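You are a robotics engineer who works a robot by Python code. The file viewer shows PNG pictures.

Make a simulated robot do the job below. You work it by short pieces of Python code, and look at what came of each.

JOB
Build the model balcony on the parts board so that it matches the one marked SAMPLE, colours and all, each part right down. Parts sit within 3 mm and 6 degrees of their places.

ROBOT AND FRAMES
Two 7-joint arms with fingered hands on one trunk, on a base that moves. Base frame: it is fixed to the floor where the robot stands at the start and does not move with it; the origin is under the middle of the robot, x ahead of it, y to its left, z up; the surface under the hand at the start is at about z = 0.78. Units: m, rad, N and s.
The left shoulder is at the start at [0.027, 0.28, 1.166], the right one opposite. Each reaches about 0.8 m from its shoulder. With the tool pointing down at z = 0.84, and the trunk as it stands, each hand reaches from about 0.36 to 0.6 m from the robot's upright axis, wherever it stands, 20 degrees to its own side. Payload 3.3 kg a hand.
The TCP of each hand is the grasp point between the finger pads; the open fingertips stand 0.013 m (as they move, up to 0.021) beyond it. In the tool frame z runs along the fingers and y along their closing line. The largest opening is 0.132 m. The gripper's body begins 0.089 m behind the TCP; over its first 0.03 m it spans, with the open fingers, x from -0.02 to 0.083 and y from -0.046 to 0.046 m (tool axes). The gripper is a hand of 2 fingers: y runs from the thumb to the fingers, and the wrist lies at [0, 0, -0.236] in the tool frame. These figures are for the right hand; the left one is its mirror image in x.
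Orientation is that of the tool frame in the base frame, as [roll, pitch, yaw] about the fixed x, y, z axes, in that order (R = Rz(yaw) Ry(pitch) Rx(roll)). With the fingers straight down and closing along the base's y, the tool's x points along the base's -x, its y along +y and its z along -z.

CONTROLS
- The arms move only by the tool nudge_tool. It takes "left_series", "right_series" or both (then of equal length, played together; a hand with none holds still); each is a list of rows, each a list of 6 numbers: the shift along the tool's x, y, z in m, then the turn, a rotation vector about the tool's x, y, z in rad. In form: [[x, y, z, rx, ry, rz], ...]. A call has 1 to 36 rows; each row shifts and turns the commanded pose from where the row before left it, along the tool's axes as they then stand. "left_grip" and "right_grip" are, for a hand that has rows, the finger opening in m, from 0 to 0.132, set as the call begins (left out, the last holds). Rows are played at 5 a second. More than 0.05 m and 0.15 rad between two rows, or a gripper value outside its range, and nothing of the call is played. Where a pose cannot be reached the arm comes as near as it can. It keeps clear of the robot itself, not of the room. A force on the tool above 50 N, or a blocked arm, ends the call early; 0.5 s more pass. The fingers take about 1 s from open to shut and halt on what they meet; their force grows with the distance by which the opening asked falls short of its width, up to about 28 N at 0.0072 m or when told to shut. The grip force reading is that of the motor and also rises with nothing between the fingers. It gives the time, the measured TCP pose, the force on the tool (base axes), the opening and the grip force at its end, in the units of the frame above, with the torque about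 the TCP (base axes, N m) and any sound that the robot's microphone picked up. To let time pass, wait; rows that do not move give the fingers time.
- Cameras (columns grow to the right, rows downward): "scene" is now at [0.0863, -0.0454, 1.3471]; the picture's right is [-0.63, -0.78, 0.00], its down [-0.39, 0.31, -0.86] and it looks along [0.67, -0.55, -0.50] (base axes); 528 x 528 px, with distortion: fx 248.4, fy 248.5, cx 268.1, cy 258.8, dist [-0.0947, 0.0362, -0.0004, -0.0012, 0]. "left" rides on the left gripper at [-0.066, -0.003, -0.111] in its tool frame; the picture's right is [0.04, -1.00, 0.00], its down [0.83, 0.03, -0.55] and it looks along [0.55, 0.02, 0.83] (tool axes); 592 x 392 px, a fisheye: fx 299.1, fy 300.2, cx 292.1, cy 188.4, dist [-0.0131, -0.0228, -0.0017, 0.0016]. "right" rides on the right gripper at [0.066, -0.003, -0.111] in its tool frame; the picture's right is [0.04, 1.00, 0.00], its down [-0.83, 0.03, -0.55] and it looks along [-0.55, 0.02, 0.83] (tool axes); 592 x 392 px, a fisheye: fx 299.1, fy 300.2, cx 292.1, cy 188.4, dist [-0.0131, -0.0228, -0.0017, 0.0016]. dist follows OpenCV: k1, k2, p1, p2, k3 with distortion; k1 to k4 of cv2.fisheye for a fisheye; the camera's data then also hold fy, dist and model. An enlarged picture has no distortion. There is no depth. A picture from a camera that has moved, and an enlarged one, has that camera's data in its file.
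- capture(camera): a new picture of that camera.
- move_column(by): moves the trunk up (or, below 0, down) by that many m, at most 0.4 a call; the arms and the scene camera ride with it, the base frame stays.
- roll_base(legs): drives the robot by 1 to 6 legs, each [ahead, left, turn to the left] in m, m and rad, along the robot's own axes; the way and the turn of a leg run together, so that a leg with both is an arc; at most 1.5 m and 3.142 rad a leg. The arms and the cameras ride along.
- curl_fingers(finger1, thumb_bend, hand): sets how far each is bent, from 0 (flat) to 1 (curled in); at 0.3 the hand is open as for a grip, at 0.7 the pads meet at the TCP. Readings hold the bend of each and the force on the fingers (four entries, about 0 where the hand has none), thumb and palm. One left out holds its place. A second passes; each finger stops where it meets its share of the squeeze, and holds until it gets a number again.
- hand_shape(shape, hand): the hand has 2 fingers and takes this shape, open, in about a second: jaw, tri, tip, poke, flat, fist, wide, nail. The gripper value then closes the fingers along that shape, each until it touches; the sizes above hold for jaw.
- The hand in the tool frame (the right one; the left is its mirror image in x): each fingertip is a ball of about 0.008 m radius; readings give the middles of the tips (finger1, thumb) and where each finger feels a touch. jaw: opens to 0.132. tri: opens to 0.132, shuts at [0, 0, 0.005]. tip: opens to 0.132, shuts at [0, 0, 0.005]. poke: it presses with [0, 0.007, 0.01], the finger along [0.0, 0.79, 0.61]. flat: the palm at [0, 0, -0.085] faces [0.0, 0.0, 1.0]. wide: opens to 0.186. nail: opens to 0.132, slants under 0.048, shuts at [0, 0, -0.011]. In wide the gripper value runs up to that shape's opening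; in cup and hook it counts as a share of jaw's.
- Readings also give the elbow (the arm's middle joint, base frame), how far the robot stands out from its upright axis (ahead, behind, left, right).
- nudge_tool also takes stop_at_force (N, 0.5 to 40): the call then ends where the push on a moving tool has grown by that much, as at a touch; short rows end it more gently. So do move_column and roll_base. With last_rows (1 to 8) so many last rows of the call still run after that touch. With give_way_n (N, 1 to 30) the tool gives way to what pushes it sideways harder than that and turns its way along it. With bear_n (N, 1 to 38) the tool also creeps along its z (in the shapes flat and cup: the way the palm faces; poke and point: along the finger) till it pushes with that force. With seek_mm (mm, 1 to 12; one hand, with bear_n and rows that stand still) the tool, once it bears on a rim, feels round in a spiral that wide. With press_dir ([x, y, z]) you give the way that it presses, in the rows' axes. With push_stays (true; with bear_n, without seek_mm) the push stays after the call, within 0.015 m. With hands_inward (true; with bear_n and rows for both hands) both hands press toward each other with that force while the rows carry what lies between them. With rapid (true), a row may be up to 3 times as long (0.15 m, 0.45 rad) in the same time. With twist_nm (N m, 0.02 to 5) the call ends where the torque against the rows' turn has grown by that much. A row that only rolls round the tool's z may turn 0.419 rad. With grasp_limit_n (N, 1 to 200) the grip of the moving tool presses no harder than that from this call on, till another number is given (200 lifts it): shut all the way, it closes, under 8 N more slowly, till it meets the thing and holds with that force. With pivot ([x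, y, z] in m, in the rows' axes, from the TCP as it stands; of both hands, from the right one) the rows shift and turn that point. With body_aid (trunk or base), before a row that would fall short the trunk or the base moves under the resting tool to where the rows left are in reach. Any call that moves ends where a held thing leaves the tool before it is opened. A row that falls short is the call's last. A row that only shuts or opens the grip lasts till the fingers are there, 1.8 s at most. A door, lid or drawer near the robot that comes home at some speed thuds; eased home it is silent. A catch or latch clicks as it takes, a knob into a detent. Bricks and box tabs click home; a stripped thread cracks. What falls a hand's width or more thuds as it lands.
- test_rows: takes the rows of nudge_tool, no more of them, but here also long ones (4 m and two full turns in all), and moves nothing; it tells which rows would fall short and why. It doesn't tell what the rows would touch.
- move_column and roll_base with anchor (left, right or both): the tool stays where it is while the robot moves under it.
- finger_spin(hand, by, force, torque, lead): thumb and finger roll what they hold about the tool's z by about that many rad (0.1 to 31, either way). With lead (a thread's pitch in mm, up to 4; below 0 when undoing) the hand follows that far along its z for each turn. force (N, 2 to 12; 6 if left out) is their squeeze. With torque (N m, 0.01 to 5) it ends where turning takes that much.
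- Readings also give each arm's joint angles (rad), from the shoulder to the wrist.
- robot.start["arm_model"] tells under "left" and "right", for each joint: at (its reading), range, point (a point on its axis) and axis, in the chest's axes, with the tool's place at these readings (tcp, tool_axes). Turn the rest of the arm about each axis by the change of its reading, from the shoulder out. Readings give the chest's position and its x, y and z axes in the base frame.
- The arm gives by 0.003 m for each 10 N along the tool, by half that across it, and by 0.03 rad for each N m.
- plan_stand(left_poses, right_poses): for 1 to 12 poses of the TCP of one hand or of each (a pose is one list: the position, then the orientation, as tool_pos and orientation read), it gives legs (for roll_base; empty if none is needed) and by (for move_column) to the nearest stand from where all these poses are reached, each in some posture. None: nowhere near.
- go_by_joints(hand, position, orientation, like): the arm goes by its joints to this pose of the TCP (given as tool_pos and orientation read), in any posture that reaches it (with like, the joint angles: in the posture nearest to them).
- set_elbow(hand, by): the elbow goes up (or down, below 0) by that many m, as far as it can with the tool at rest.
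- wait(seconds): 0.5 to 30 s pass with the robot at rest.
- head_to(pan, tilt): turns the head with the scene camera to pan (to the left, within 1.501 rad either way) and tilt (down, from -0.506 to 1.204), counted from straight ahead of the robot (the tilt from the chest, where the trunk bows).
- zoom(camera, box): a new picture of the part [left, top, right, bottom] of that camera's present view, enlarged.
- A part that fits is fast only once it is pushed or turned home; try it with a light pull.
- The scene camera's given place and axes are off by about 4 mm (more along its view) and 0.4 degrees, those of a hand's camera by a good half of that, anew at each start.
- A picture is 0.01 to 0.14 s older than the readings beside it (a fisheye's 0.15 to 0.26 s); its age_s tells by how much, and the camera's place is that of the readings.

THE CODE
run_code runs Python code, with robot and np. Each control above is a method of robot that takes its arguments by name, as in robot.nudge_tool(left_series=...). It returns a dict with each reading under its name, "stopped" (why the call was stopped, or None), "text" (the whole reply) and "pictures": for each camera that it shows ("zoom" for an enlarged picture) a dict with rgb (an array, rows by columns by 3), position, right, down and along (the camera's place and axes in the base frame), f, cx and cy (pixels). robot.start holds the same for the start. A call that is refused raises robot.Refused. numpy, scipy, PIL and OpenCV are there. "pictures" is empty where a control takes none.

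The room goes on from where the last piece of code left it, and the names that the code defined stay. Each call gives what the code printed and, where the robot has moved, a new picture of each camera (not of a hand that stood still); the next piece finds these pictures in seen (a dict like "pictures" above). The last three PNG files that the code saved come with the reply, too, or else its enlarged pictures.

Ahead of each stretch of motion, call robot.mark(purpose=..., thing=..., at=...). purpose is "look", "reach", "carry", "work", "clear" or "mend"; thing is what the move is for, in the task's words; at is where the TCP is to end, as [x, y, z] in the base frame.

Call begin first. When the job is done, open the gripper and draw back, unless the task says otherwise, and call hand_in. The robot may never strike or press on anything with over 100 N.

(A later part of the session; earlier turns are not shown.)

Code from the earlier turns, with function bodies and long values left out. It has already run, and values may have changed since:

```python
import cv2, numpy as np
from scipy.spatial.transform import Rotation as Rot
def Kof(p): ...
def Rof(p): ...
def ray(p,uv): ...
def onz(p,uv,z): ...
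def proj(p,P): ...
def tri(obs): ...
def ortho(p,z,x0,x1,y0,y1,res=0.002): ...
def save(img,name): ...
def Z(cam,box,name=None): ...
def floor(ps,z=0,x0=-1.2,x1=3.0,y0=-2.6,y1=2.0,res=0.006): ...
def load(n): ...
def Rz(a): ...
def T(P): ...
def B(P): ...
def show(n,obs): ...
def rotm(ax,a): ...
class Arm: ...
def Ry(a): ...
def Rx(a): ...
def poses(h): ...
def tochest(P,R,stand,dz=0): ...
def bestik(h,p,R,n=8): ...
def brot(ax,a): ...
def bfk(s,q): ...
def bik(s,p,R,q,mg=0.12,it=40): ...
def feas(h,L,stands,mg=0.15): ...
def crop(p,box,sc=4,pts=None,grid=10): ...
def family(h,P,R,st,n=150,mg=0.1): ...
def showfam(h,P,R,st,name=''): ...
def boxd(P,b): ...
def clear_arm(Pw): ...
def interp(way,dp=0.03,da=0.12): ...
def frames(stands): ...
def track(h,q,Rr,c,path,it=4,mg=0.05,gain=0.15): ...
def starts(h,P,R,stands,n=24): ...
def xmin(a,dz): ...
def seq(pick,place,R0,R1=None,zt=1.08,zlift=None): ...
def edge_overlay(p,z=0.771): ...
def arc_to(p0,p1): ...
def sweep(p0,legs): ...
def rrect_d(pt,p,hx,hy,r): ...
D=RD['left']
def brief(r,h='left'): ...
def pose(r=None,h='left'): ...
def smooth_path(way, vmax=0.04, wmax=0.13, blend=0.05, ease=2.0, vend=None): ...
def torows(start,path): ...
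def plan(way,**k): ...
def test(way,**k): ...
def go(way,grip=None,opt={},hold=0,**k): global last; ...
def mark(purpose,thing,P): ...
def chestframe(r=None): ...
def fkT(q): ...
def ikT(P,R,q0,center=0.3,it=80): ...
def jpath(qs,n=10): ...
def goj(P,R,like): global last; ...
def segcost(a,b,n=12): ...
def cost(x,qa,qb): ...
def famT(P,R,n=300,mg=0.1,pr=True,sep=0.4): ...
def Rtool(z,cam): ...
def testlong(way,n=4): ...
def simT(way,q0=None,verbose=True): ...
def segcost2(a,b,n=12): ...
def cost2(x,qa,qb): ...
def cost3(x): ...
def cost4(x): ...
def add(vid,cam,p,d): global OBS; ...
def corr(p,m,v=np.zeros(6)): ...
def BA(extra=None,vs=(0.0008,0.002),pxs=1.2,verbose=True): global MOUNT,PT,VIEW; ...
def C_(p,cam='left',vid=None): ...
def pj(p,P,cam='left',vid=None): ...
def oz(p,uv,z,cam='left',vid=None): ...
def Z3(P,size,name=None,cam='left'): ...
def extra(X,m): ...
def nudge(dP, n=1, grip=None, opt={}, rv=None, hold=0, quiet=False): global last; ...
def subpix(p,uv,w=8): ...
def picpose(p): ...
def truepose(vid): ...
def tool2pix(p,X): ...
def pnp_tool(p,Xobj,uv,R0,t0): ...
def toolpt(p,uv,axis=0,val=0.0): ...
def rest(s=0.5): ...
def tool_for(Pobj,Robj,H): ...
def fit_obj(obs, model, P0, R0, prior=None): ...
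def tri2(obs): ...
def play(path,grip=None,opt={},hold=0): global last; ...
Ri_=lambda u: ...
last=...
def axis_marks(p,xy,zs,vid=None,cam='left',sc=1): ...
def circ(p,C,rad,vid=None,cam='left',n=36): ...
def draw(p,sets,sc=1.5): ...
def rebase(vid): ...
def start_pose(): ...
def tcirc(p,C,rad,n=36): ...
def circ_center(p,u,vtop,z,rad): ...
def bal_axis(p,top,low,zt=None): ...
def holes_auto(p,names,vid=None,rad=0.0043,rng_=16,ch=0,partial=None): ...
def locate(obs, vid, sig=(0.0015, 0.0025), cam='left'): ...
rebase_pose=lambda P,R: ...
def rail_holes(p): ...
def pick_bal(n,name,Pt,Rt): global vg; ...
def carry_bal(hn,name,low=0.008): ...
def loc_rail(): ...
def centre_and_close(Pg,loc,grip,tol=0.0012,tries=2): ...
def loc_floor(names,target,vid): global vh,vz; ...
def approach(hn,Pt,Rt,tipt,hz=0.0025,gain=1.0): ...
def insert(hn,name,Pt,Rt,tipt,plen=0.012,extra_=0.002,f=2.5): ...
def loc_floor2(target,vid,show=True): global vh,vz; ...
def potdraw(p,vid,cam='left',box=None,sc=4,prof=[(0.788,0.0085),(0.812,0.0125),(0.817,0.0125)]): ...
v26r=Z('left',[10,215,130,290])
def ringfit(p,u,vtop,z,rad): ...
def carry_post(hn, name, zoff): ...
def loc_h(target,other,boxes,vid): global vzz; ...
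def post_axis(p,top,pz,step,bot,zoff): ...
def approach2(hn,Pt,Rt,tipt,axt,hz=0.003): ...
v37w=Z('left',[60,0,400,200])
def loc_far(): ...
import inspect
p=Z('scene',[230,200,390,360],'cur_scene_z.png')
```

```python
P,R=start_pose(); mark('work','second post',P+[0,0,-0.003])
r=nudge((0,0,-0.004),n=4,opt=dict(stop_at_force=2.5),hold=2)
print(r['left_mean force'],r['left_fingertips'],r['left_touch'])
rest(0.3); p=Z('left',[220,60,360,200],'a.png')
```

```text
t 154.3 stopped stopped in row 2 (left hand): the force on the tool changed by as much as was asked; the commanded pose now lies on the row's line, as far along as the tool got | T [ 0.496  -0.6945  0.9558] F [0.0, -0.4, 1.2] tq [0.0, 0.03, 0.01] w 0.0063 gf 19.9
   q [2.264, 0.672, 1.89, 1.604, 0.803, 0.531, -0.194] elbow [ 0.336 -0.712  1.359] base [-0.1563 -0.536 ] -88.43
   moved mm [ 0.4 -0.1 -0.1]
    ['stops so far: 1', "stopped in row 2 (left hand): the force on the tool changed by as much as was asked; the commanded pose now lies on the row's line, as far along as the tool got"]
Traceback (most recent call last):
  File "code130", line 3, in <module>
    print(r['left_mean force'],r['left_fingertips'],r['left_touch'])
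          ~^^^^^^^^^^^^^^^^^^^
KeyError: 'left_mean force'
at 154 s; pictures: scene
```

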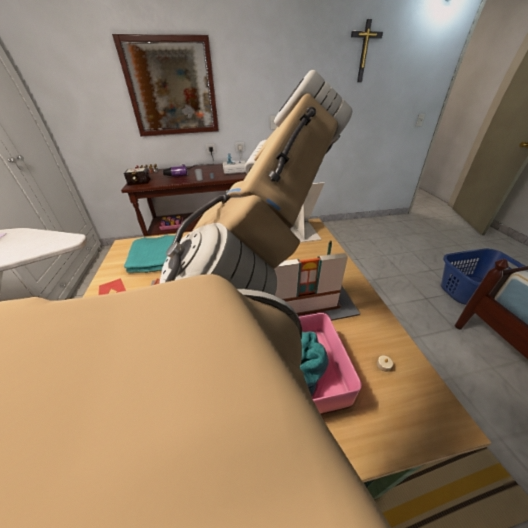

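```python
p=robot.capture(camera='left')['pictures']['left']; pk0=p
im=cv2.resize(p['rgb'][120:392,80:500],None,fx=2.5,fy=2.5,interpolation=cv2.INTER_CUBIC); save(im,'a.png')
for nm,uv in dict(dL=(218,166),dR=(344,167),kL=(156,215),kR=(425,204)).items():
    for x in (-0.010,-0.014):
        try: print(nm,x,toolpt(p,uv,0,x))
        except Exception as e: print(e); break
```

```text
dL -0.01 [-0.01    0.0278 -0.0107]
dL -0.014 [-0.014   0.0255 -0.018 ]
dR -0.01 [-0.01   -0.0196 -0.0152]
dR -0.014 [-0.014  -0.0183 -0.0221]
kL -0.01 [-0.01    0.0427 -0.0403]
kL -0.014 [-0.014   0.0393 -0.0454]
kR -0.01 [-0.01   -0.0423 -0.0393]
kR -0.014 [-0.014  -0.0394 -0.0444]
at 154 s; pictures: a.png
```

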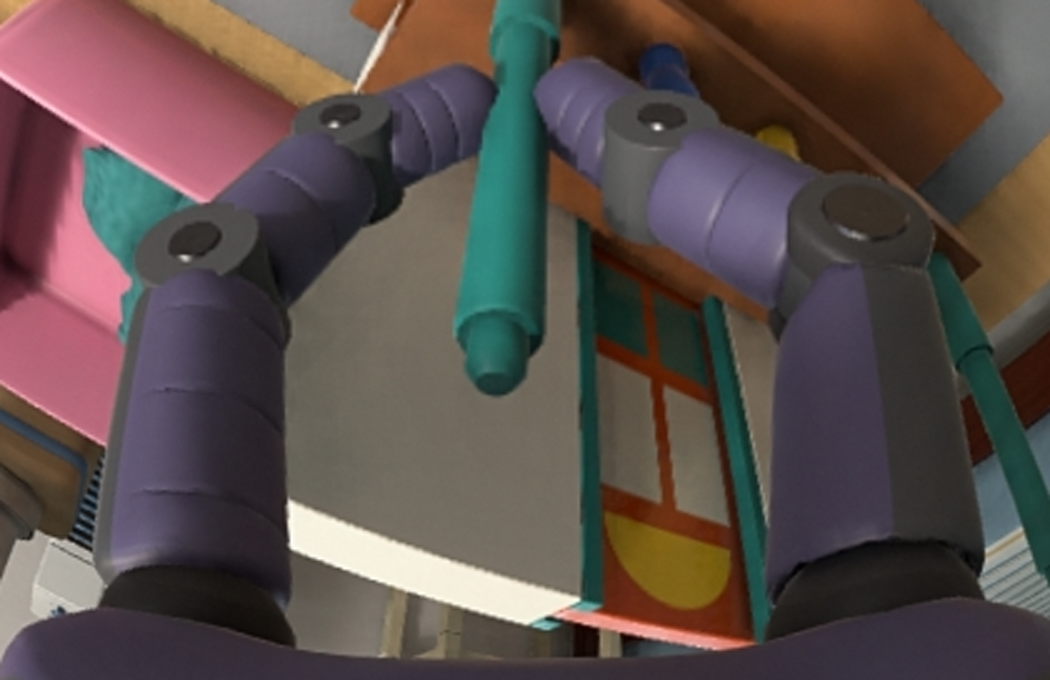

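```python
p=pk0
for uv in [(108,111),(90,122),(62,145),(57,200),(56,250),(120,113),(160,140),(195,160)]:
    print(uv,[oz(p,uv,z).round(3) for z in (0.85,0.875)])
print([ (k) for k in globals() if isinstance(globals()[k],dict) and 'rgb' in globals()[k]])
import os; print(sorted(f for f in os.listdir('.') if f.endswith('png')))
```

```text
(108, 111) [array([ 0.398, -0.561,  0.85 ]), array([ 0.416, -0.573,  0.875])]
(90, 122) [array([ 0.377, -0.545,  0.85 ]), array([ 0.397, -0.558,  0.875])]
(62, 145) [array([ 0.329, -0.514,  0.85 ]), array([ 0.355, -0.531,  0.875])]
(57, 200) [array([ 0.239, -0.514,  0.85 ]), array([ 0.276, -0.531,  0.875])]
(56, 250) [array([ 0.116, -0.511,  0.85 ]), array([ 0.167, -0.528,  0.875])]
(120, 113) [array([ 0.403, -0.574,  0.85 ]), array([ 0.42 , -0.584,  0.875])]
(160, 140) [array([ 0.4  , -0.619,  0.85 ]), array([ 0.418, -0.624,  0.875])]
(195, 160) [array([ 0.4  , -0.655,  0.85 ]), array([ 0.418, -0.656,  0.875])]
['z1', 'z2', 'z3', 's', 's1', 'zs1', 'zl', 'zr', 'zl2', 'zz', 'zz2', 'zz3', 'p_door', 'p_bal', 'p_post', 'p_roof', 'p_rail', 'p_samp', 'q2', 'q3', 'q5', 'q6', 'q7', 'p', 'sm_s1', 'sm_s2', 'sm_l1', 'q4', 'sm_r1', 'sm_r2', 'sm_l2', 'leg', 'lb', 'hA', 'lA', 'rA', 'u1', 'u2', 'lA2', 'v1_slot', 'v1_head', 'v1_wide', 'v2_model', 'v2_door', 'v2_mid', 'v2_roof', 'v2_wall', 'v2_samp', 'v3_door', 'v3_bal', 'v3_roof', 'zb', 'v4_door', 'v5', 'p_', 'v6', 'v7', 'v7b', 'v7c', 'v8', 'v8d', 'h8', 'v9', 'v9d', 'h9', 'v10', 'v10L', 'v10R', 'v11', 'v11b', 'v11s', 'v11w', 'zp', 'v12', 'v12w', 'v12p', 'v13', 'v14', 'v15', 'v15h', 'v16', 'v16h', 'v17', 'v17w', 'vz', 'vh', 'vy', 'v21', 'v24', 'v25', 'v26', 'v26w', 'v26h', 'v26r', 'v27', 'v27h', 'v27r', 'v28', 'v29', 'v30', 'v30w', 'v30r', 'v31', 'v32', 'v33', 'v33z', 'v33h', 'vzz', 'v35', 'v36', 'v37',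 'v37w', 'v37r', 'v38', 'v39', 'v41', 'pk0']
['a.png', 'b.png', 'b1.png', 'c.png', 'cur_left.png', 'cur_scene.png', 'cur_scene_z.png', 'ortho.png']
at 154 s; pictures: none, as the robot has not moved
```

```python
ps=Z('scene',[270,290,390,420],'b.png')
save(v37w['rgb'],'a.png'); save(v26r['rgb'],'c.png')
print(picpose(v37w)[0],picpose(v26r)[0])
```

```text
[ 0.6334 -0.5755  0.9544] [ 0.5356 -0.698   0.8445]
at 154 s; pictures: b.png, a.png, c.png
```

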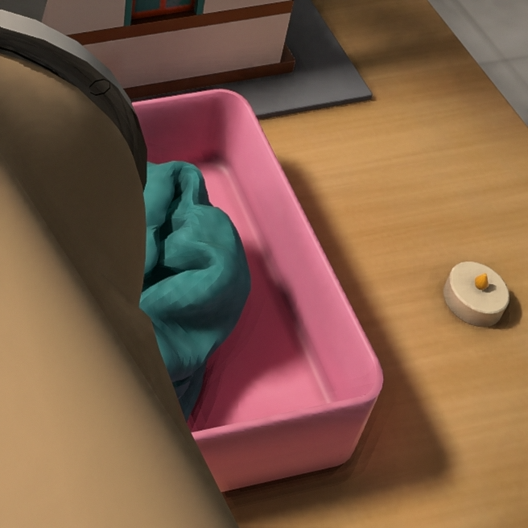

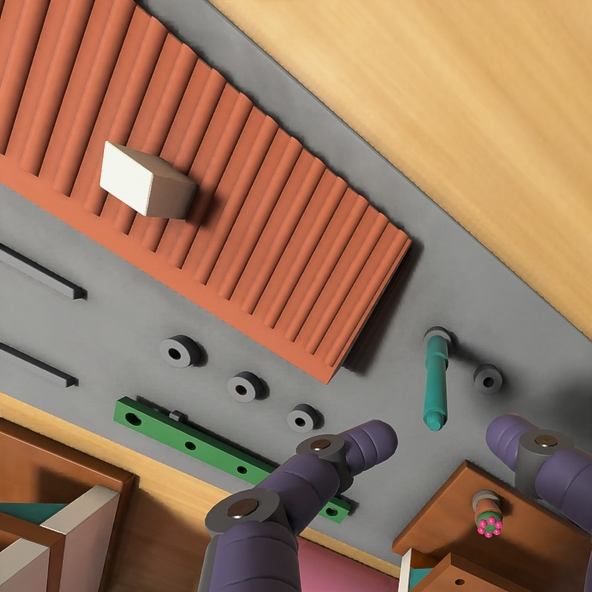

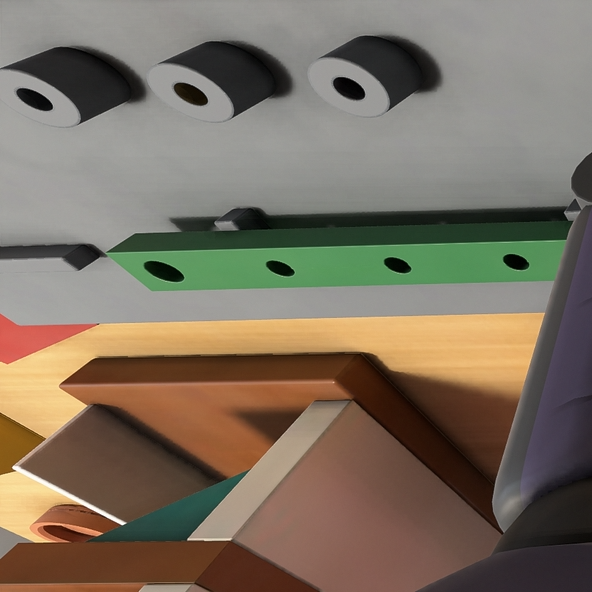

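```python
for z in (0.82,0.83,0.84,0.85,0.86,0.875):
    print(z,'left',oz(pk0,(160,140),z).round(3),oz(pk0,(57,200),z).round(3),'v37w',oz(v37w,(345,553),z).round(3),'scene',oz(ps,(180,93),z,cam='scene').round(3),oz(ps,(300,200),z,cam='scene').round(3))
```

```text
0.82 left [ 0.379 -0.614  0.82 ] [ 0.195 -0.493  0.82 ] v37w [ 0.404 -0.611  0.82 ] scene [ 0.391 -0.793  0.82 ] [ 0.278 -0.843  0.82 ]
0.83 left [ 0.386 -0.616  0.83 ] [ 0.21 -0.5   0.83] v37w [ 0.416 -0.608  0.83 ] scene [ 0.383 -0.789  0.83 ] [ 0.272 -0.839  0.83 ]
0.84 left [ 0.393 -0.617  0.84 ] [ 0.225 -0.507  0.84 ] v37w [ 0.427 -0.606  0.84 ] scene [ 0.375 -0.786  0.84 ] [ 0.266 -0.834  0.84 ]
0.85 left [ 0.4   -0.619  0.85 ] [ 0.239 -0.514  0.85 ] v37w [ 0.439 -0.603  0.85 ] scene [ 0.366 -0.782  0.85 ] [ 0.259 -0.829  0.85 ]
0.86 left [ 0.407 -0.621  0.86 ] [ 0.254 -0.52   0.86 ] v37w [ 0.45 -0.6   0.86] scene [ 0.358 -0.778  0.86 ] [ 0.253 -0.825  0.86 ]
0.875 left [ 0.418 -0.624  0.875] [ 0.276 -0.531  0.875] v37w [ 0.468 -0.595  0.875] scene [ 0.346 -0.772  0.875] [ 0.244 -0.818  0.875]
at 154 s; pictures: none, as the robot has not moved
```

```python
RB=Rz(np.pi/2-0.005)@D
Prail=(PT['r3']*3+PT['r1']+PT['r5']+PT['r2']+PT['r4'])/7
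P,R=start_pose()
way=[(P+[0,0,0.085],R),(np.array([0.47,-0.60,1.05]),Rz(1.2)@D),(np.array([Prail[0],Prail[1]-0.005,0.97]),RB),(np.array([Prail[0],Prail[1],0.865]),RB)]
test(way,blend=0.02)
rows,path=plan(way,blend=0.02)
print(np.array([p_[0] for p_ in path]).round(3))
```

```text
15 rows: every row is in reach
left fingertips at the last pose, as now bent (base frame): [[0.647, -0.422, 0.86], [0.667, -0.428, 0.861]]
[[ 0.496 -0.695  0.966]
 [ 0.496 -0.695  0.992]
 [ 0.496 -0.694  1.029]
 [ 0.491 -0.675  1.043]
 [ 0.485 -0.654  1.045]
 [ 0.479 -0.634  1.047]
 [ 0.474 -0.613  1.049]
 [ 0.466 -0.588  1.04 ]
 [ 0.457 -0.559  1.019]
 [ 0.448 -0.53   0.997]
 [ 0.439 -0.502  0.974]
 [ 0.437 -0.493  0.938]
 [ 0.437 -0.491  0.901]
 [ 0.437 -0.49   0.875]
 [ 0.437 -0.489  0.865]]
at 154 s; pictures: scene
```

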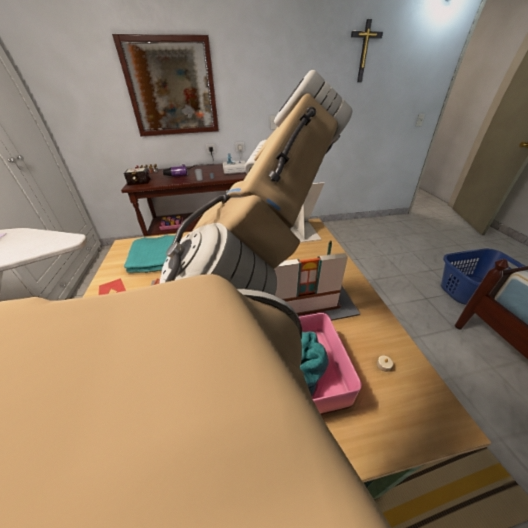

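```python
P,R=start_pose()
way=[(P+[0,0,0.098],R),(np.array([0.47,-0.60,1.055]),Rz(1.2)@D),(np.array([Prail[0],Prail[1]-0.005,0.97]),RB),(np.array([Prail[0],Prail[1],0.865]),RB)]
simT(way)
```

```text
    0 [ 0.5  -0.69  0.98] e 0.000 cl 0.12 [ 2.32  0.64  1.83  1.61  0.83  0.59 -0.19] [ 0.31 -0.72  1.38]
    4 [ 0.49 -0.68  1.05] e 0.000 cl 0.19 [ 2.51  0.54  1.65  1.65  0.88  0.74 -0.11] [ 0.29 -0.7   1.42]
    8 [ 0.47 -0.6   1.06] e 0.000 cl 0.20 [2.59 0.52 1.44 1.89 0.83 0.63 0.03] [ 0.28 -0.68  1.44]
    12 [ 0.44 -0.52  0.99] e 0.000 cl 0.14 [2.58 0.75 1.32 2.04 0.82 0.38 0.  ] [ 0.33 -0.65  1.4 ]
    16 [ 0.44 -0.49  0.89] e 0.000 cl 0.06 [2.5  1.04 1.49 1.98 0.74 0.14 0.02] [ 0.38 -0.62  1.34]
    17 [ 0.44 -0.49  0.86] e 0.000 cl 0.06 [2.48 1.11 1.57 1.94 0.69 0.09 0.03] [ 0.38 -0.61  1.32]
at 154 s; pictures: none, as the robot has not moved
```

```python
P,R=start_pose()
mark('clear','second post',P+[0,0,0.098])
r=nudge((0,0,0),grip=0.036,hold=1); print(r['left_fingertips'])
rest(0.3); pk1=robot.capture(camera='left')['pictures']['left']; save(pk1['rgb'],'a.png')
if r['stopped'] is None and r['left_gripper_width']>0.03:
    mark('reach','rail',[Prail[0],Prail[1],0.865])
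    r=go(way,blend=0.02,hold=1)
    rest(0.3); v42=Z('left',[100,20,480,380],'b.png')
```

```text
t 155.7 stopped None | T [ 0.4962 -0.6956  0.9537] F [-0.6, -0.2, -0.3] tq [0.03, 0.01, -0.04] w 0.038 gf 0.0
   q [2.262, 0.674, 1.89, 1.606, 0.803, 0.527, -0.194] elbow [ 0.336 -0.712  1.359] base [-0.1563 -0.536 ] -88.43
   moved mm [ 0.2 -1.1 -2.1]
    ['stops so far: 1']
[[-0.0003, 0.0262, 0.0053], [-0.0001, -0.0275, 0.0039]]
t 159.0 stopped None | T [ 0.4347 -0.4891  0.8631] F [-0.1, -0.7, -1.0] tq [0.03, -0.03, -0.02] w 0.0377 gf 0.1
   q [2.597, 1.1, 1.534, 1.963, 0.593, 0.084, 0.0] elbow [ 0.398 -0.597  1.324] base [-0.1564 -0.5359] -88.43
   err mm [-2.3  0.3 -1.9] rot mrad [9.  0.6 4.4] rows 16
    ["left joints allow a turn about the tool's z of: [2.967, -2.967]", 'stops so far: 1']
at 159 s; pictures: scene, left, a.png, b.png
```

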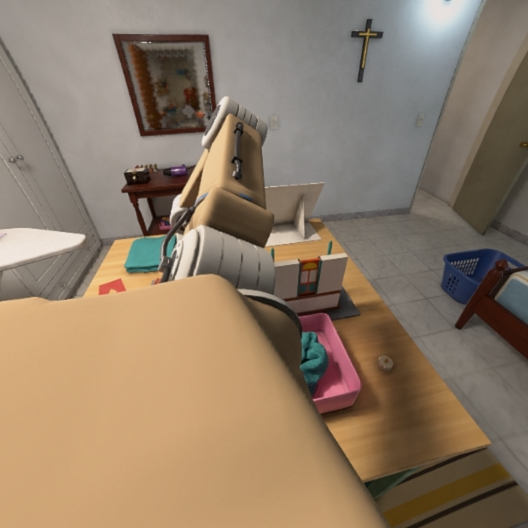

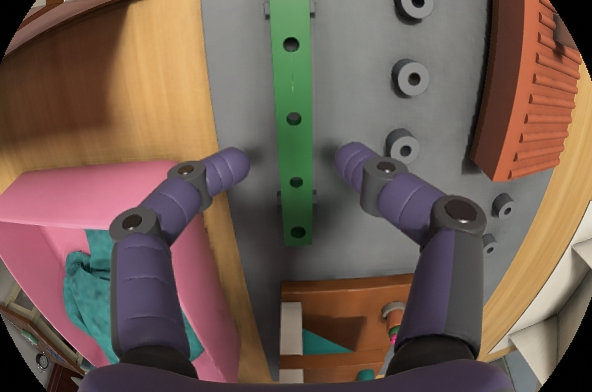

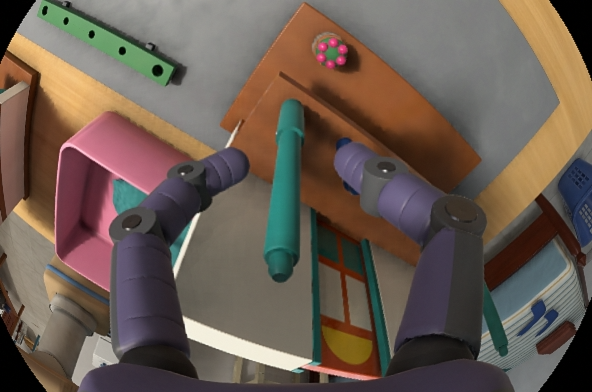

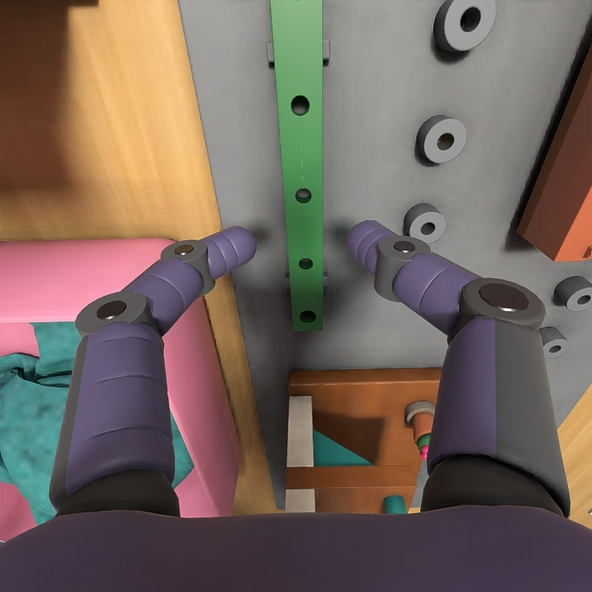

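```python
for nm,uv in dict(dL=(186,170),dR=(386,167),kL=(131,222),kR=(460,210)).items(): print(nm,toolpt(pk1,uv,0,-0.010))
v42r=Z('left',[170,0,430,260])
ha=rail_holes(v42r); print(ha)
Pt,Rt=locate([(v42r,PT[k],v[0]) for k,v in ha.items()],'v42')
print(Pt,pose()[0],Rot.from_matrix(Rt@RB.T).as_rotvec())
im=v42r['rgb'].copy()
for k in ['r2','r3','r4','r5']:
    c=circ(v42r,PT[k],0.0061 if k=='r5' else 0.0044,'v42',n=24)
    for u in c: cv2.circle(im,tuple(np.round(u).astype(int)),1,(255,0,0),-1)
save(im,'a.png')
```

```text
dL [-0.01    0.0406 -0.0125]
dR [-0.01   -0.0354 -0.016 ]
kL [-0.01    0.0509 -0.0439]
kR [-0.01   -0.0536 -0.0434]
{'r5': (array([284.9682, 520.6339]), 0.47, 0.94), 'r2': (array([271.9915, 166.3612]), 0.65, 0.94), 'r3': (array([277.477 , 317.4505]), 0.58, 0.94), 'r4': (array([281.6604, 431.3791]), 0.57, 0.94)}
locate [ 0.9  1.8 -1.7 -1.2  0.1  0.7] res [ 0.   0.1  0.3 -0.2 -0.2 -0.  -0.1  0.3]
[ 0.4354 -0.4903  0.8676] [ 0.4347 -0.4891  0.8631] [ 0.0048 -0.0006  0.003 ]
at 159 s; pictures: a.png
```

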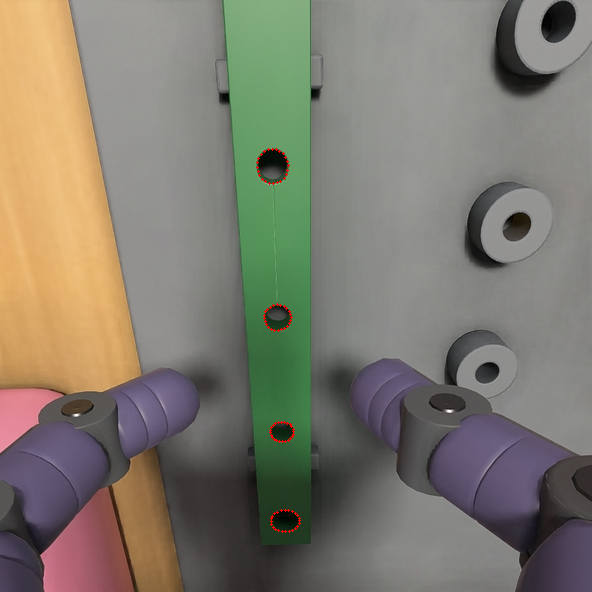

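```python
print([oz(v42r,uv,0.8071,vid='v42').round(4) for uv in [(234.5,166),(310.5,166),(245,317),(310.7,317),(260.5,544),(311,543)]])
Pg=np.array([Prail[0],Prail[1],0.8058])
rebase_pose(Pt,Rt)
mark('reach','rail',Pg)
r=go([(Pg+[0,0,0.012],RB),(Pg+[0,0,0.001],RB)],vmax=0.025,blend=0.005,hold=1)
rest(0.3); v43=Z('left',[160,20,440,300]); ha=rail_holes(v43); print(ha)
Pt,Rt=locate([(v43,PT[k],v[0]) for k,v in ha.items()],'v43'); print(Pt-Pg,Rot.from_matrix(Rt@RB.T).as_rotvec())
save(v43['rgb'],'a.png')
```

```text
[array([ 0.4265, -0.444 ,  0.8071]), array([ 0.4482, -0.4449,  0.8071]), array([ 0.4262, -0.4887,  0.8071]), array([ 0.4481, -0.4897,  0.8071]), array([ 0.4255, -0.5925,  0.8071]), array([ 0.4477, -0.5929,  0.8071])]
t 160.2 stopped None | T [ 0.4377 -0.4891  0.8043] F [0.0, -0.1, -0.5] tq [-0.04, -0.01, 0.02] w 0.0377 gf 0.0
   q [2.588, 1.281, 1.669, 1.826, 0.482, 0.028, 0.01] elbow [ 0.413 -0.574  1.28 ] base [-0.1563 -0.536 ] -88.43
   err mm [ 0.6  0.3 -2.5] rot mrad [-1.   0.6  2.4] rows 6
    ["left joints allow a turn about the tool's z of: [3.142, -2.967]", 'stops so far: 1']
{'r5': (array([279.7837, 556.1817]), 0.43, 0.94), 'r2': (array([257.3153, 141.151 ]), 0.61, 0.94), 'r3': (array([267.926 , 334.0087]), 0.46, 0.94), 'r4': (array([275.0541, 463.4289]), 0.54, 0.94)}
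locate [ 1.   1.7 -0.9 -0.9  0.1  0.4] res [ 0.3  0.   0.3 -0.1 -0.4  0.  -0.2  0.1]
[ 0.0015 -0.0006  0.0021] [-0.0027 -0.0023  0.0026]
at 160 s; pictures: scene, left, a.png
```

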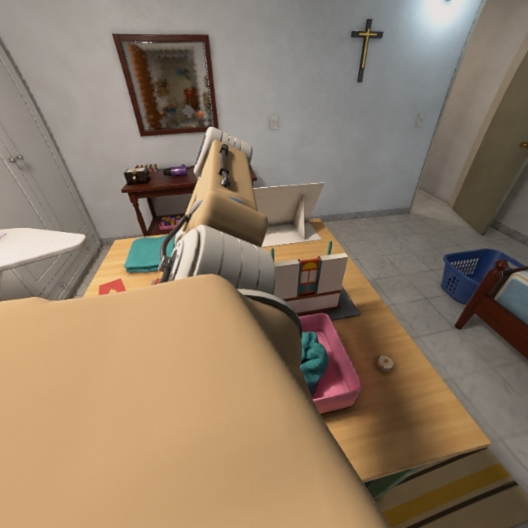

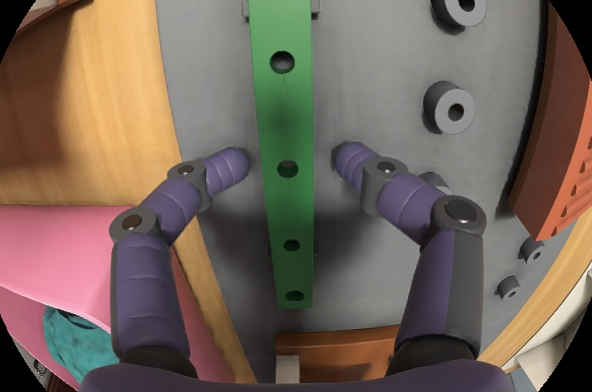

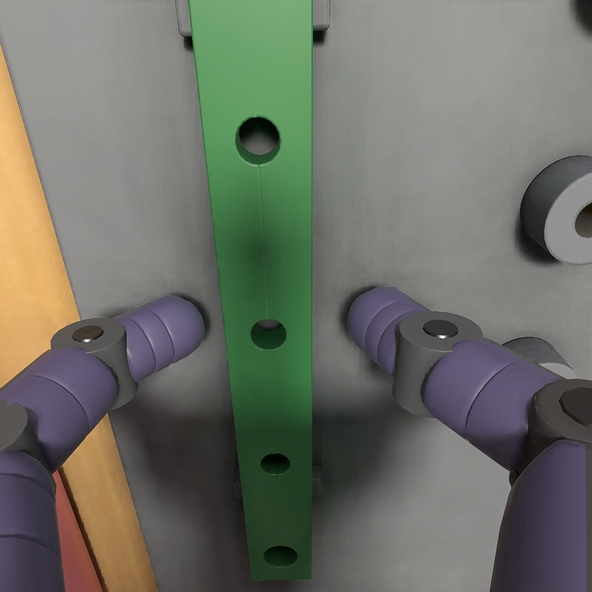

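```python
rebase_pose(Pt,Rt)
off=Pg+[-0.0005,0,0]-Pt
r=nudge(off*0.9,hold=1)
rest(0.3); v44=Z('left',[160,20,440,300]); ha=rail_holes(v44)
Pt,Rt=locate([(v44,PT[k],v[0]) for k,v in ha.items()],'v44'); print(Pt-Pg,Rot.from_matrix(Rt@RB.T).as_rotvec())
e=Pt-Pg+[0.0005,0,0]
if abs(e[0])<0.0013 and abs(e[1])<0.002 and abs(e[2])<0.0017:
    rebase_pose(Pt,Rt)
    r=nudge((0,0,0),grip=0.014,hold=1); print(r['left_fingertips'],r['left_finger forces'],r.get('left_touch'))
    rest(0.3); v45=Z('left',[160,20,440,300],'a.png')
```

```text
t 160.7 stopped None | T [ 0.4358 -0.4886  0.8048] F [0.0, 0.7, 0.1] tq [0.03, -0.04, -0.02] w 0.0377 gf 0.1
   q [2.588, 1.283, 1.672, 1.831, 0.478, 0.021, 0.007] elbow [ 0.416 -0.573  1.282] base [-0.1563 -0.536 ] -88.43
   moved mm [-1.9  0.5  0.5]
    ['stops so far: 1']
locate [ 0.9  1.6  0.8 -0.7 -0.1  0.7] res [ 0.   0.1  0.3  0.1 -0.3 -0.1 -0.  -0. ]
[ 0.0008 -0.0005 -0.0012] [-0.0006 -0.0015  0.003 ]
t 162.1 stopped None | T [ 0.4358 -0.4886  0.8048] F [-0.2, 0.1, 0.3] tq [-0.02, 0.01, -0.01] w 0.0194 gf 19.4
   q [2.588, 1.283, 1.672, 1.831, 0.478, 0.021, 0.007] elbow [ 0.416 -0.573  1.282] base [-0.1563 -0.536 ] -88.43
   moved mm [0. 0. 0.]
    ['stops so far: 1']
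[[-0.0002, 0.0163, 0.0047], [-0.0004, -0.0154, 0.0035]] [18.0, 0.0, 0.0, 0.0, 18.0, 0.0] [[0.0001, 0.0111, 0.0037], [-0.0005, -0.011, 0.0039]]
at 162 s; pictures: scene, left, a.png
```

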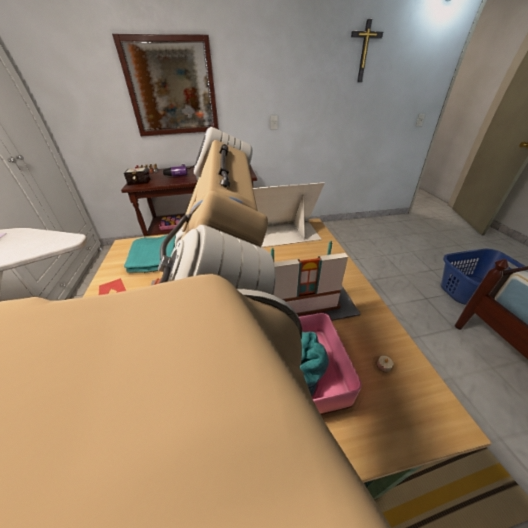

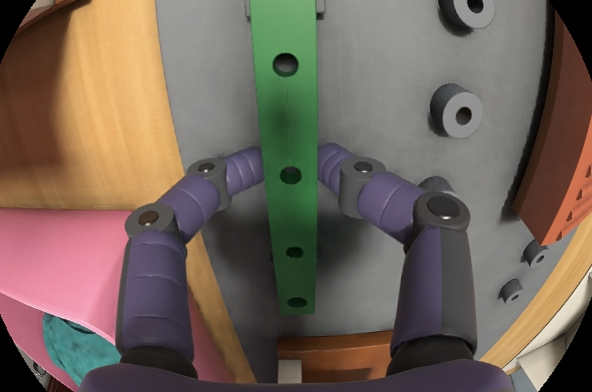

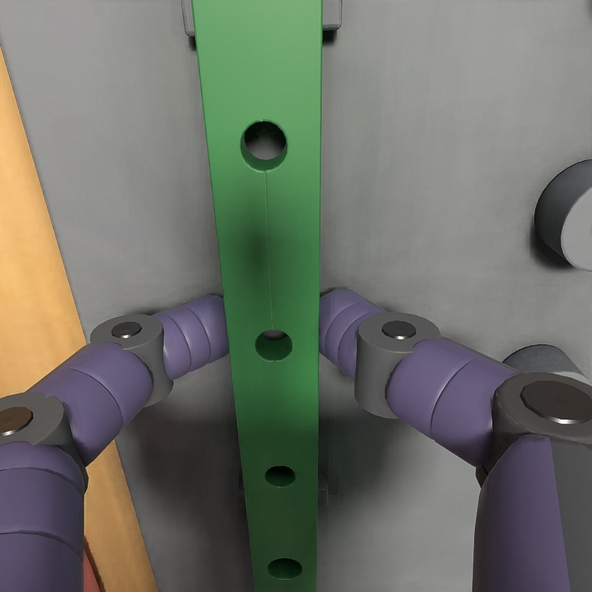

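```python
ha=rail_holes(v45); print(ha)
Pt,Rt=locate([(v45,PT[k],v[0]) for k,v in ha.items()],'v45'); print(Pt,Rot.from_matrix(Rt@RB.T).as_rotvec())
RAILT={k:Rt.T@(PT[k]-Pt) for k in ['r1','r2','r3','r4','r5']}; print(RAILT)
ha45=ha
rebase_pose(Pt,Rt)
W1=np.array([0.468,-0.728,1.045])
way=[(Pt+[0,0,0.04],RB),(np.array([0.45,-0.50,0.96]),RB),(np.array([0.458,-0.555,1.045]),RB),(W1,RB)]
test(way,blend=0.03); simT(way+[(np.array([0.4935,-0.784,1.03]),RB),(np.array([0.4935,-0.784,0.935]),RB)])
rows,path=plan(way,blend=0.03); print(np.array([p_[0] for p_ in path]).round(3))
```

```text
{'r5': (array([284.2191, 568.4458]), 0.43, 0.94), 'r2': (array([263.5287, 146.3936]), 0.6, 0.96), 'r3': (array([273.321 , 345.0563]), 0.47, 0.96), 'r4': (array([279.6435, 475.7941]), 0.56, 0.94)}
locate [ 0.5  0.5  1.8 -0.9 -0.6  1.2] res [ 0.   0.4  0.4  0.4 -0.4 -0.6 -0.1 -0.1]
[ 0.4372 -0.4896  0.8032] [-0.001  -0.0015  0.0023]
{'r1': array([-0.0903, -0.0001, -0.004 ]), 'r2': array([-0.0452,  0.    , -0.0039]), 'r3': array([-0.0003,  0.0003, -0.0039]), 'r4': array([ 0.0447,  0.0003, -0.0038]), 'r5': array([ 0.0898,  0.0003, -0.0038])}
13 rows: every row is in reach
left fingertips at the last pose, as now bent (base frame): [[0.614, -0.658, 1.041], [0.645, -0.666, 1.041]]
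    0 [ 0.44 -0.49  0.82] e 0.000 cl 0.05 [2.56 1.23 1.64 1.87 0.54 0.04 0.01] [ 0.39 -0.59  1.3 ]
    4 [ 0.45 -0.5   0.93] e 0.000 cl 0.09 [2.5  0.94 1.4  1.98 0.82 0.24 0.05] [ 0.36 -0.64  1.36]
    8 [ 0.46 -0.54  1.02] e 0.000 cl 0.18 [2.51 0.67 1.3  1.98 0.94 0.49 0.21] [ 0.31 -0.67  1.41]
    12 [ 0.46 -0.64  1.04] e 0.000 cl 0.18 [2.45 0.48 1.53 1.88 0.93 0.58 0.53] [ 0.27 -0.71  1.42]
    16 [ 0.48 -0.75  1.04] e 0.000 cl 0.17 [2.4  0.46 1.82 1.62 0.88 0.68 0.88] [ 0.27 -0.73  1.41]
    20 [ 0.49 -0.78  0.98] e 0.000 cl 0.12 [2.24 0.57 2.02 1.44 0.81 0.63 0.98] [ 0.29 -0.74  1.37]
    22 [ 0.49 -0.78  0.94] e 0.000 cl 0.08 [2.12 0.62 2.11 1.42 0.78 0.54 0.97] [ 0.3  -0.75  1.34]
[[ 0.437 -0.49   0.814]
 [ 0.438 -0.49   0.841]
 [ 0.441 -0.493  0.879]
 [ 0.445 -0.496  0.918]
 [ 0.45  -0.503  0.956]
 [ 0.453 -0.52   0.991]
 [ 0.456 -0.541  1.024]
 [ 0.459 -0.574  1.044]
 [ 0.461 -0.613  1.045]
 [ 0.464 -0.652  1.045]
 [ 0.466 -0.691  1.045]
 [ 0.467 -0.717  1.045]
 [ 0.468 -0.728  1.045]]
at 162 s; pictures: scene
```

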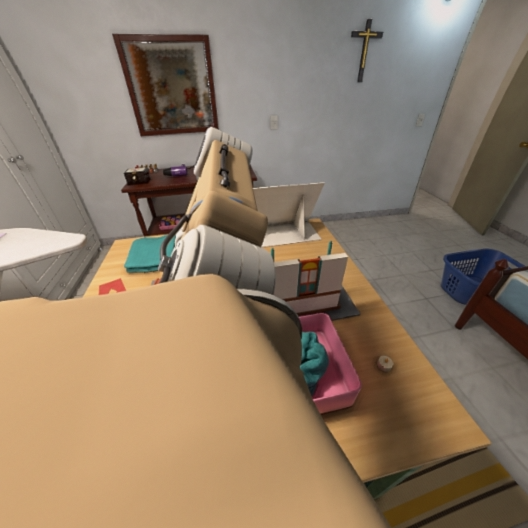

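```python
mark('carry','rail',W1)
r=go(way,blend=0.03,hold=1); print(r['left_fingertips'],r.get('left_touch'))
rest(0.3); v46=Z('left',[160,20,440,300],'a.png'); v46w=Z('left',[100,0,492,392],'b.png'); h46=Z('scene',[255,205,360,310],'c.png')
```

```text
t 165.3 stopped None | T [ 0.4673 -0.7269  1.0456] F [-0.5, 0.7, -0.5] tq [0.03, 0.03, 0.01] w 0.0194 gf 20.0
   q [2.492, 0.426, 1.831, 1.744, 0.735, 0.679, 0.747] elbow [ 0.276 -0.707  1.429] base [-0.1563 -0.536 ] -88.43
   err mm [-0.7  1.1  0.6] rot mrad [-1.   2.6 -5.6] rows 14
    ["left joints allow a turn about the tool's z of: [4.014, -2.618]", 'stops so far: 1']
[[-0.0002, 0.0163, 0.0047], [-0.0004, -0.0154, 0.0035]] [[-0.0002, 0.0112, 0.0039], [0.0005, -0.0116, 0.0033]]
at 165 s; pictures: scene, left, a.png, b.png, c.png
```

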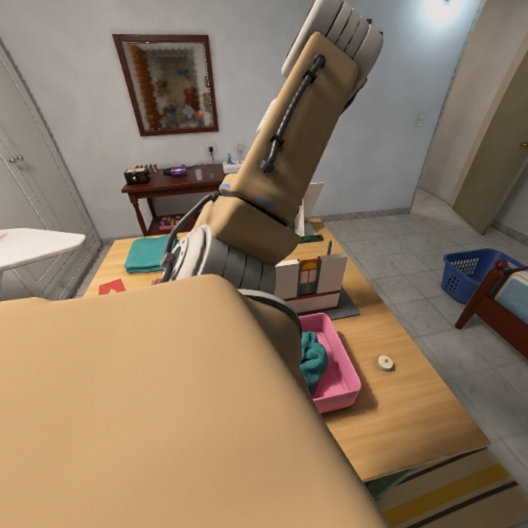

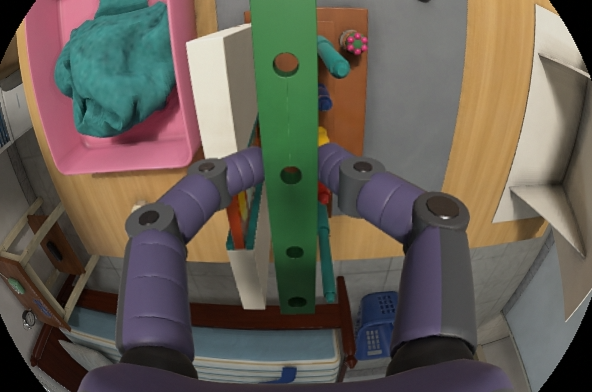

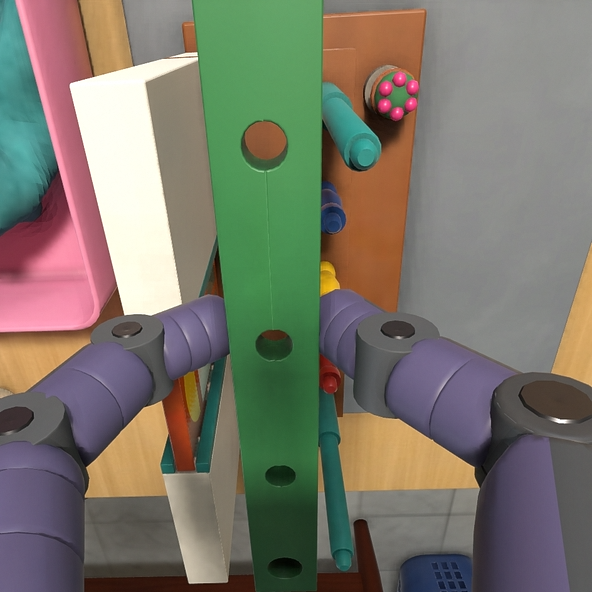

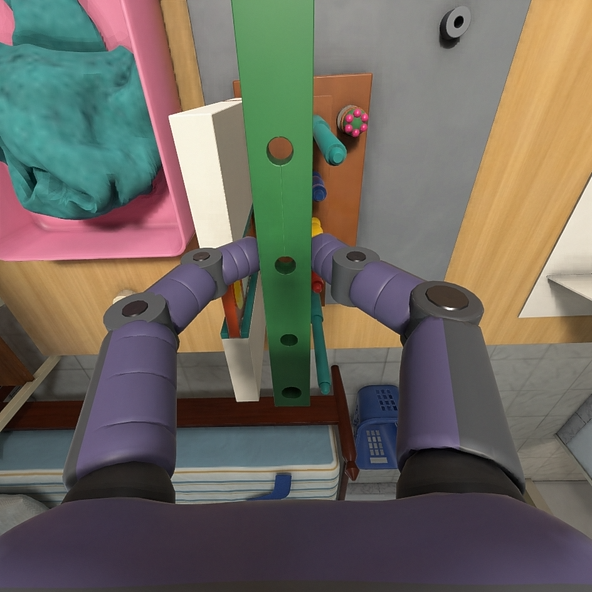

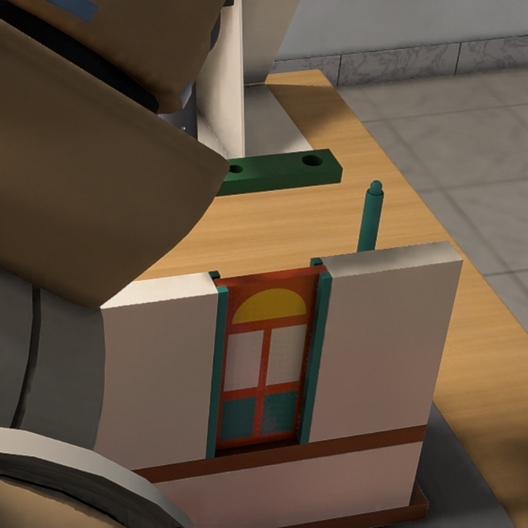

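```python
zA=Z('left',[180,10,380,110]); zB=Z('left',[215,215,350,325])
def over(p,names,extra={},vid=None,cam='left'):
    im=p['rgb'].copy()
    for n in list(names)+list(extra):
        X=extra[n] if n in extra else PT[n]
        u=pj(p,X,cam,vid)
        if -5<u[0]<im.shape[1]+5 and -5<u[1]<im.shape[0]+5:
            cv2.circle(im,tuple(np.round(u).astype(int)),2,(255,0,0),-1); print(n,u.round(1))
    return im
ex={'p1':PT['h1']+[0,0,0.133],'p5':PT['h5']+[0,0,0.133]}
NM=['wLbo','wLfo','wRbo','wRfo','gRb','gRf','wRbi','wRfi','flFL','baseFL','flBL']
save(over(zA,NM,ex),'a.png'); save(over(zB,NM,ex),'b.png'); print(zA['rgb'].shape,zB['rgb'].shape)
```

```text
wLbo [ 41.4 256.4]
wLfo [150.9 250.3]
flFL [456.1 200.4]
baseFL [556.5 143.1]
flBL [166.3 212.4]
p1 [474.4 355.9]
wRbo [137.1 458.1]
wRfo [232.2 456.5]
gRb [ 73.1 179. ]
gRf [185.6 176.5]
wRbi [ 77.7 201.4]
wRfi [187.8 198.2]
p5 [510.  418.8]
(592, 592, 3) (592, 592, 3)
at 165 s; pictures: a.png, b.png
```

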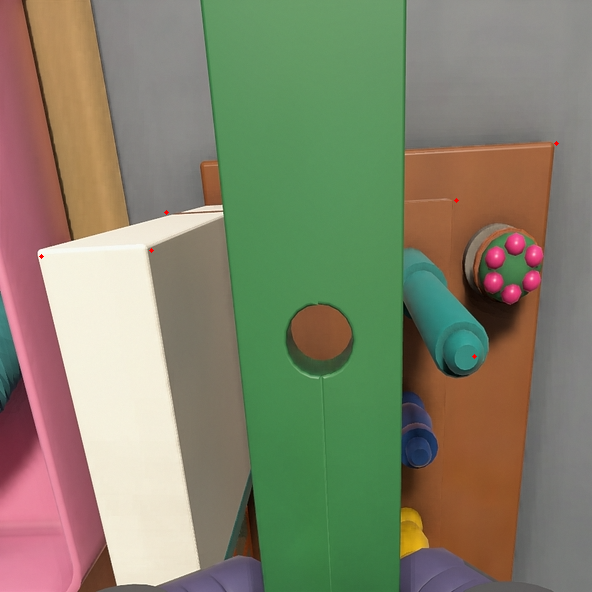

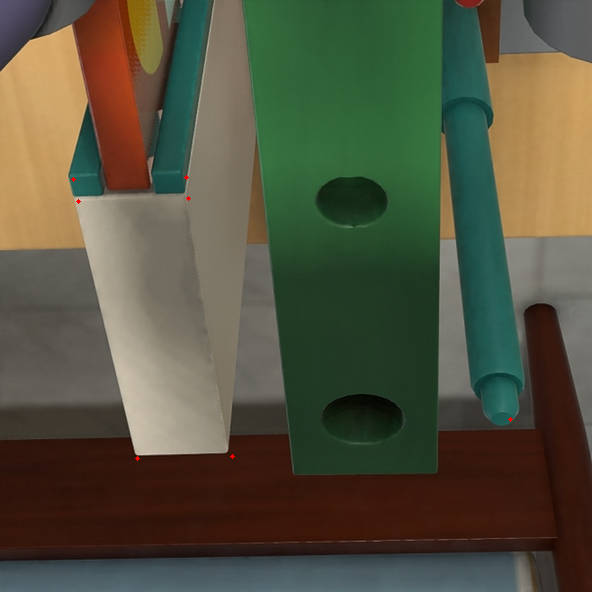

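```python
a=np.hstack([crop(zA,[25,235,75,285],6),crop(zA,[125,225,175,275],6),crop(zA,[425,175,475,225],6),crop(zA,[528,120,578,170],6)])
b=np.hstack([crop(zB,[55,160,105,210],6),crop(zB,[160,160,210,210],6),crop(zB,[115,430,165,480],6),crop(zB,[205,430,255,480],6)])
save(np.vstack([a,b]),'a.png')
save(np.hstack([crop(zA,[420,310,500,390],7),crop(zB,[460,355,540,435],7)]),'b.png')
```

```text
at 165 s; pictures: a.png, b.png
```

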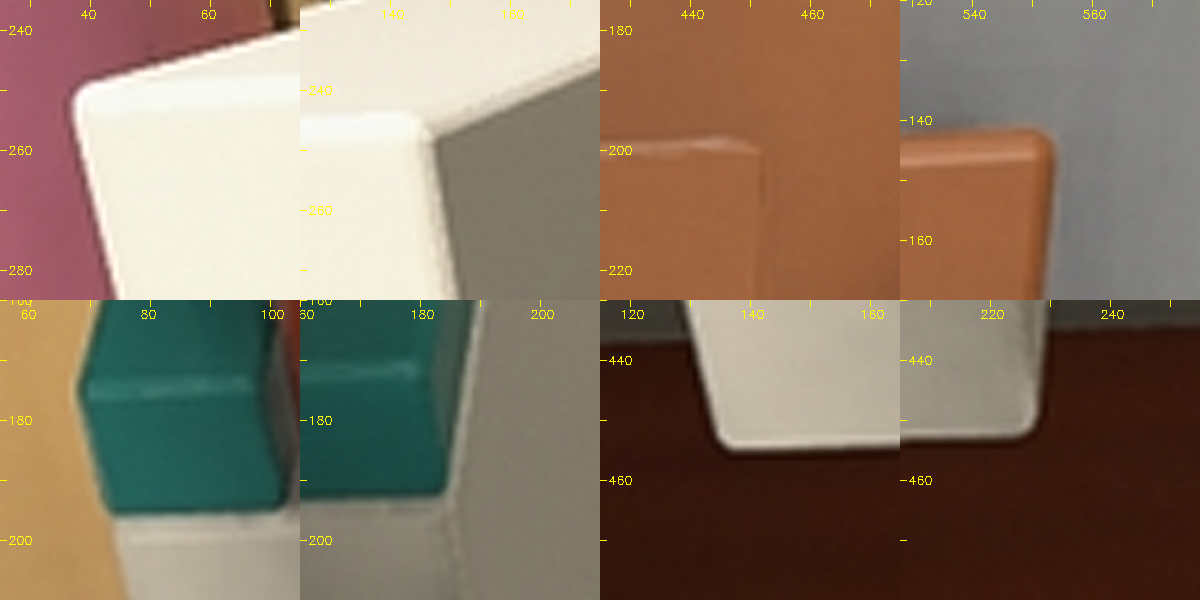

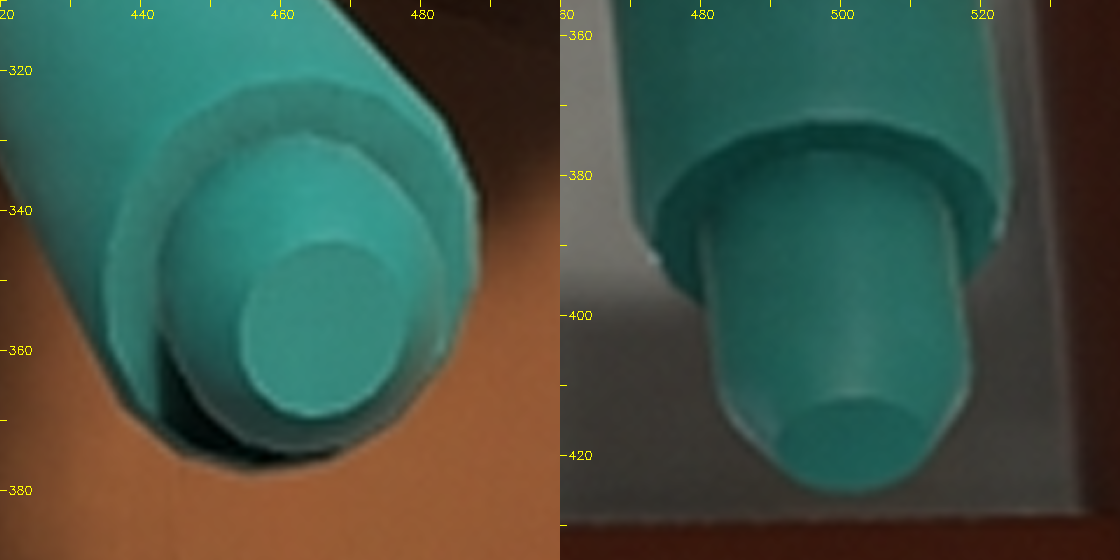

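```python
obs=[(zA,PT[k],uv) for k,uv in dict(wLbo=(37.5,250.5),wLfo=(147,245),flFL=(451.5,198.5),baseFL=(554,143)).items()]+[(zB,PT[k],uv) for k,uv in dict(gRb=(68.5,174),gRf=(182,171),wRbo=(134.5,455),wRfo=(227.5,452.5),wRbi=(73,196),wRfi=(185,192.5)).items()]
Pt,Rt=locate(obs,'v46'); print(Pt,pose()[0],Rot.from_matrix(Rt@RB.T).as_rotvec())
for z in (1.002,1.004,1.006): print(z,'sh1',oz(zA,(461.7,349),z,vid='v46').round(4),'sh5',oz(zB,(497.8,387),z,vid='v46').round(4))
for z in (1.010,1.012,1.014): print(z,'t1',oz(zA,(466.3,357),z,vid='v46').round(4),'t5',oz(zB,(501.7,418.5),z,vid='v46').round(4))
ha=rail_holes(v46) if False else None
# rail holes in the hand now vs. at the grasp
def rail_inhand(p,pref=None):
    P,R=picpose(p); sv={k:PT[k].copy() for k in RAILT}
    for k in RAILT: PT[k]=P+R@RAILT[k]
    try: o=rail_holes(p)
    finally: PT.update(sv)
    return o
print(rail_inhand(v46)); print(ha45); print({k:tool2pix(v46,RAILT[k]).round(1) for k in RAILT})
```

```text
locate [ 0.6  1.6 -0.2  2.8  1.1  1.1] res [ 0.3  0.5  0.1 -0.2  1.3  0.  -0.9 -0.7  0.4 -0.4 -0.6 -0.  -0.8 -0.4  1.3  0.4  0.6  0.2 -1.4  0.3]
[ 0.4673 -0.7296  1.0453] [ 0.4673 -0.7269  1.0456] [ 0.0015  0.0016 -0.0042]
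1.002 sh1 [ 0.494  -0.6956  1.002 ] sh5 [ 0.4926 -0.8781  1.002 ]
1.004 sh1 [ 0.4937 -0.6952  1.004 ] sh5 [ 0.4923 -0.8753  1.004 ]
1.006 sh1 [ 0.4934 -0.6948  1.006 ] sh5 [ 0.492  -0.8725  1.006 ]
1.01 t1 [ 0.4937 -0.6954  1.01  ] t5 [ 0.4925 -0.877   1.01  ]
1.012 t1 [ 0.4934 -0.695   1.012 ] t5 [ 0.4922 -0.8741  1.012 ]
1.014 t1 [ 0.493  -0.6946  1.014 ] t5 [ 0.4919 -0.8711  1.014 ]
{'r5': (array([284.2424, 568.0468]), 0.38, 0.94), 'r2': (array([263.9718, 144.9836]), 0.39, 0.98), 'r3': (array([273.6536, 344.7061]), 0.44, 0.94), 'r4': (array([280.0381, 475.4217]), 0.45, 0.94)}
{'r5': (array([284.2191, 568.4458]), 0.43, 0.94), 'r2': (array([263.5287, 146.3936]), 0.6, 0.96), 'r3': (array([273.321 , 345.0563]), 0.47, 0.96), 'r4': (array([279.6435, 475.7941]), 0.56, 0.94)}
{'r1': array([ 247.9, -189.2]), 'r2': array([264. , 146.7]), 'r3': array([272.9, 344.5]), 'r4': array([279.5, 475.7]), 'r5': array([284.2, 568.8])}
at 165 s; pictures: none, as the robot has not moved
```

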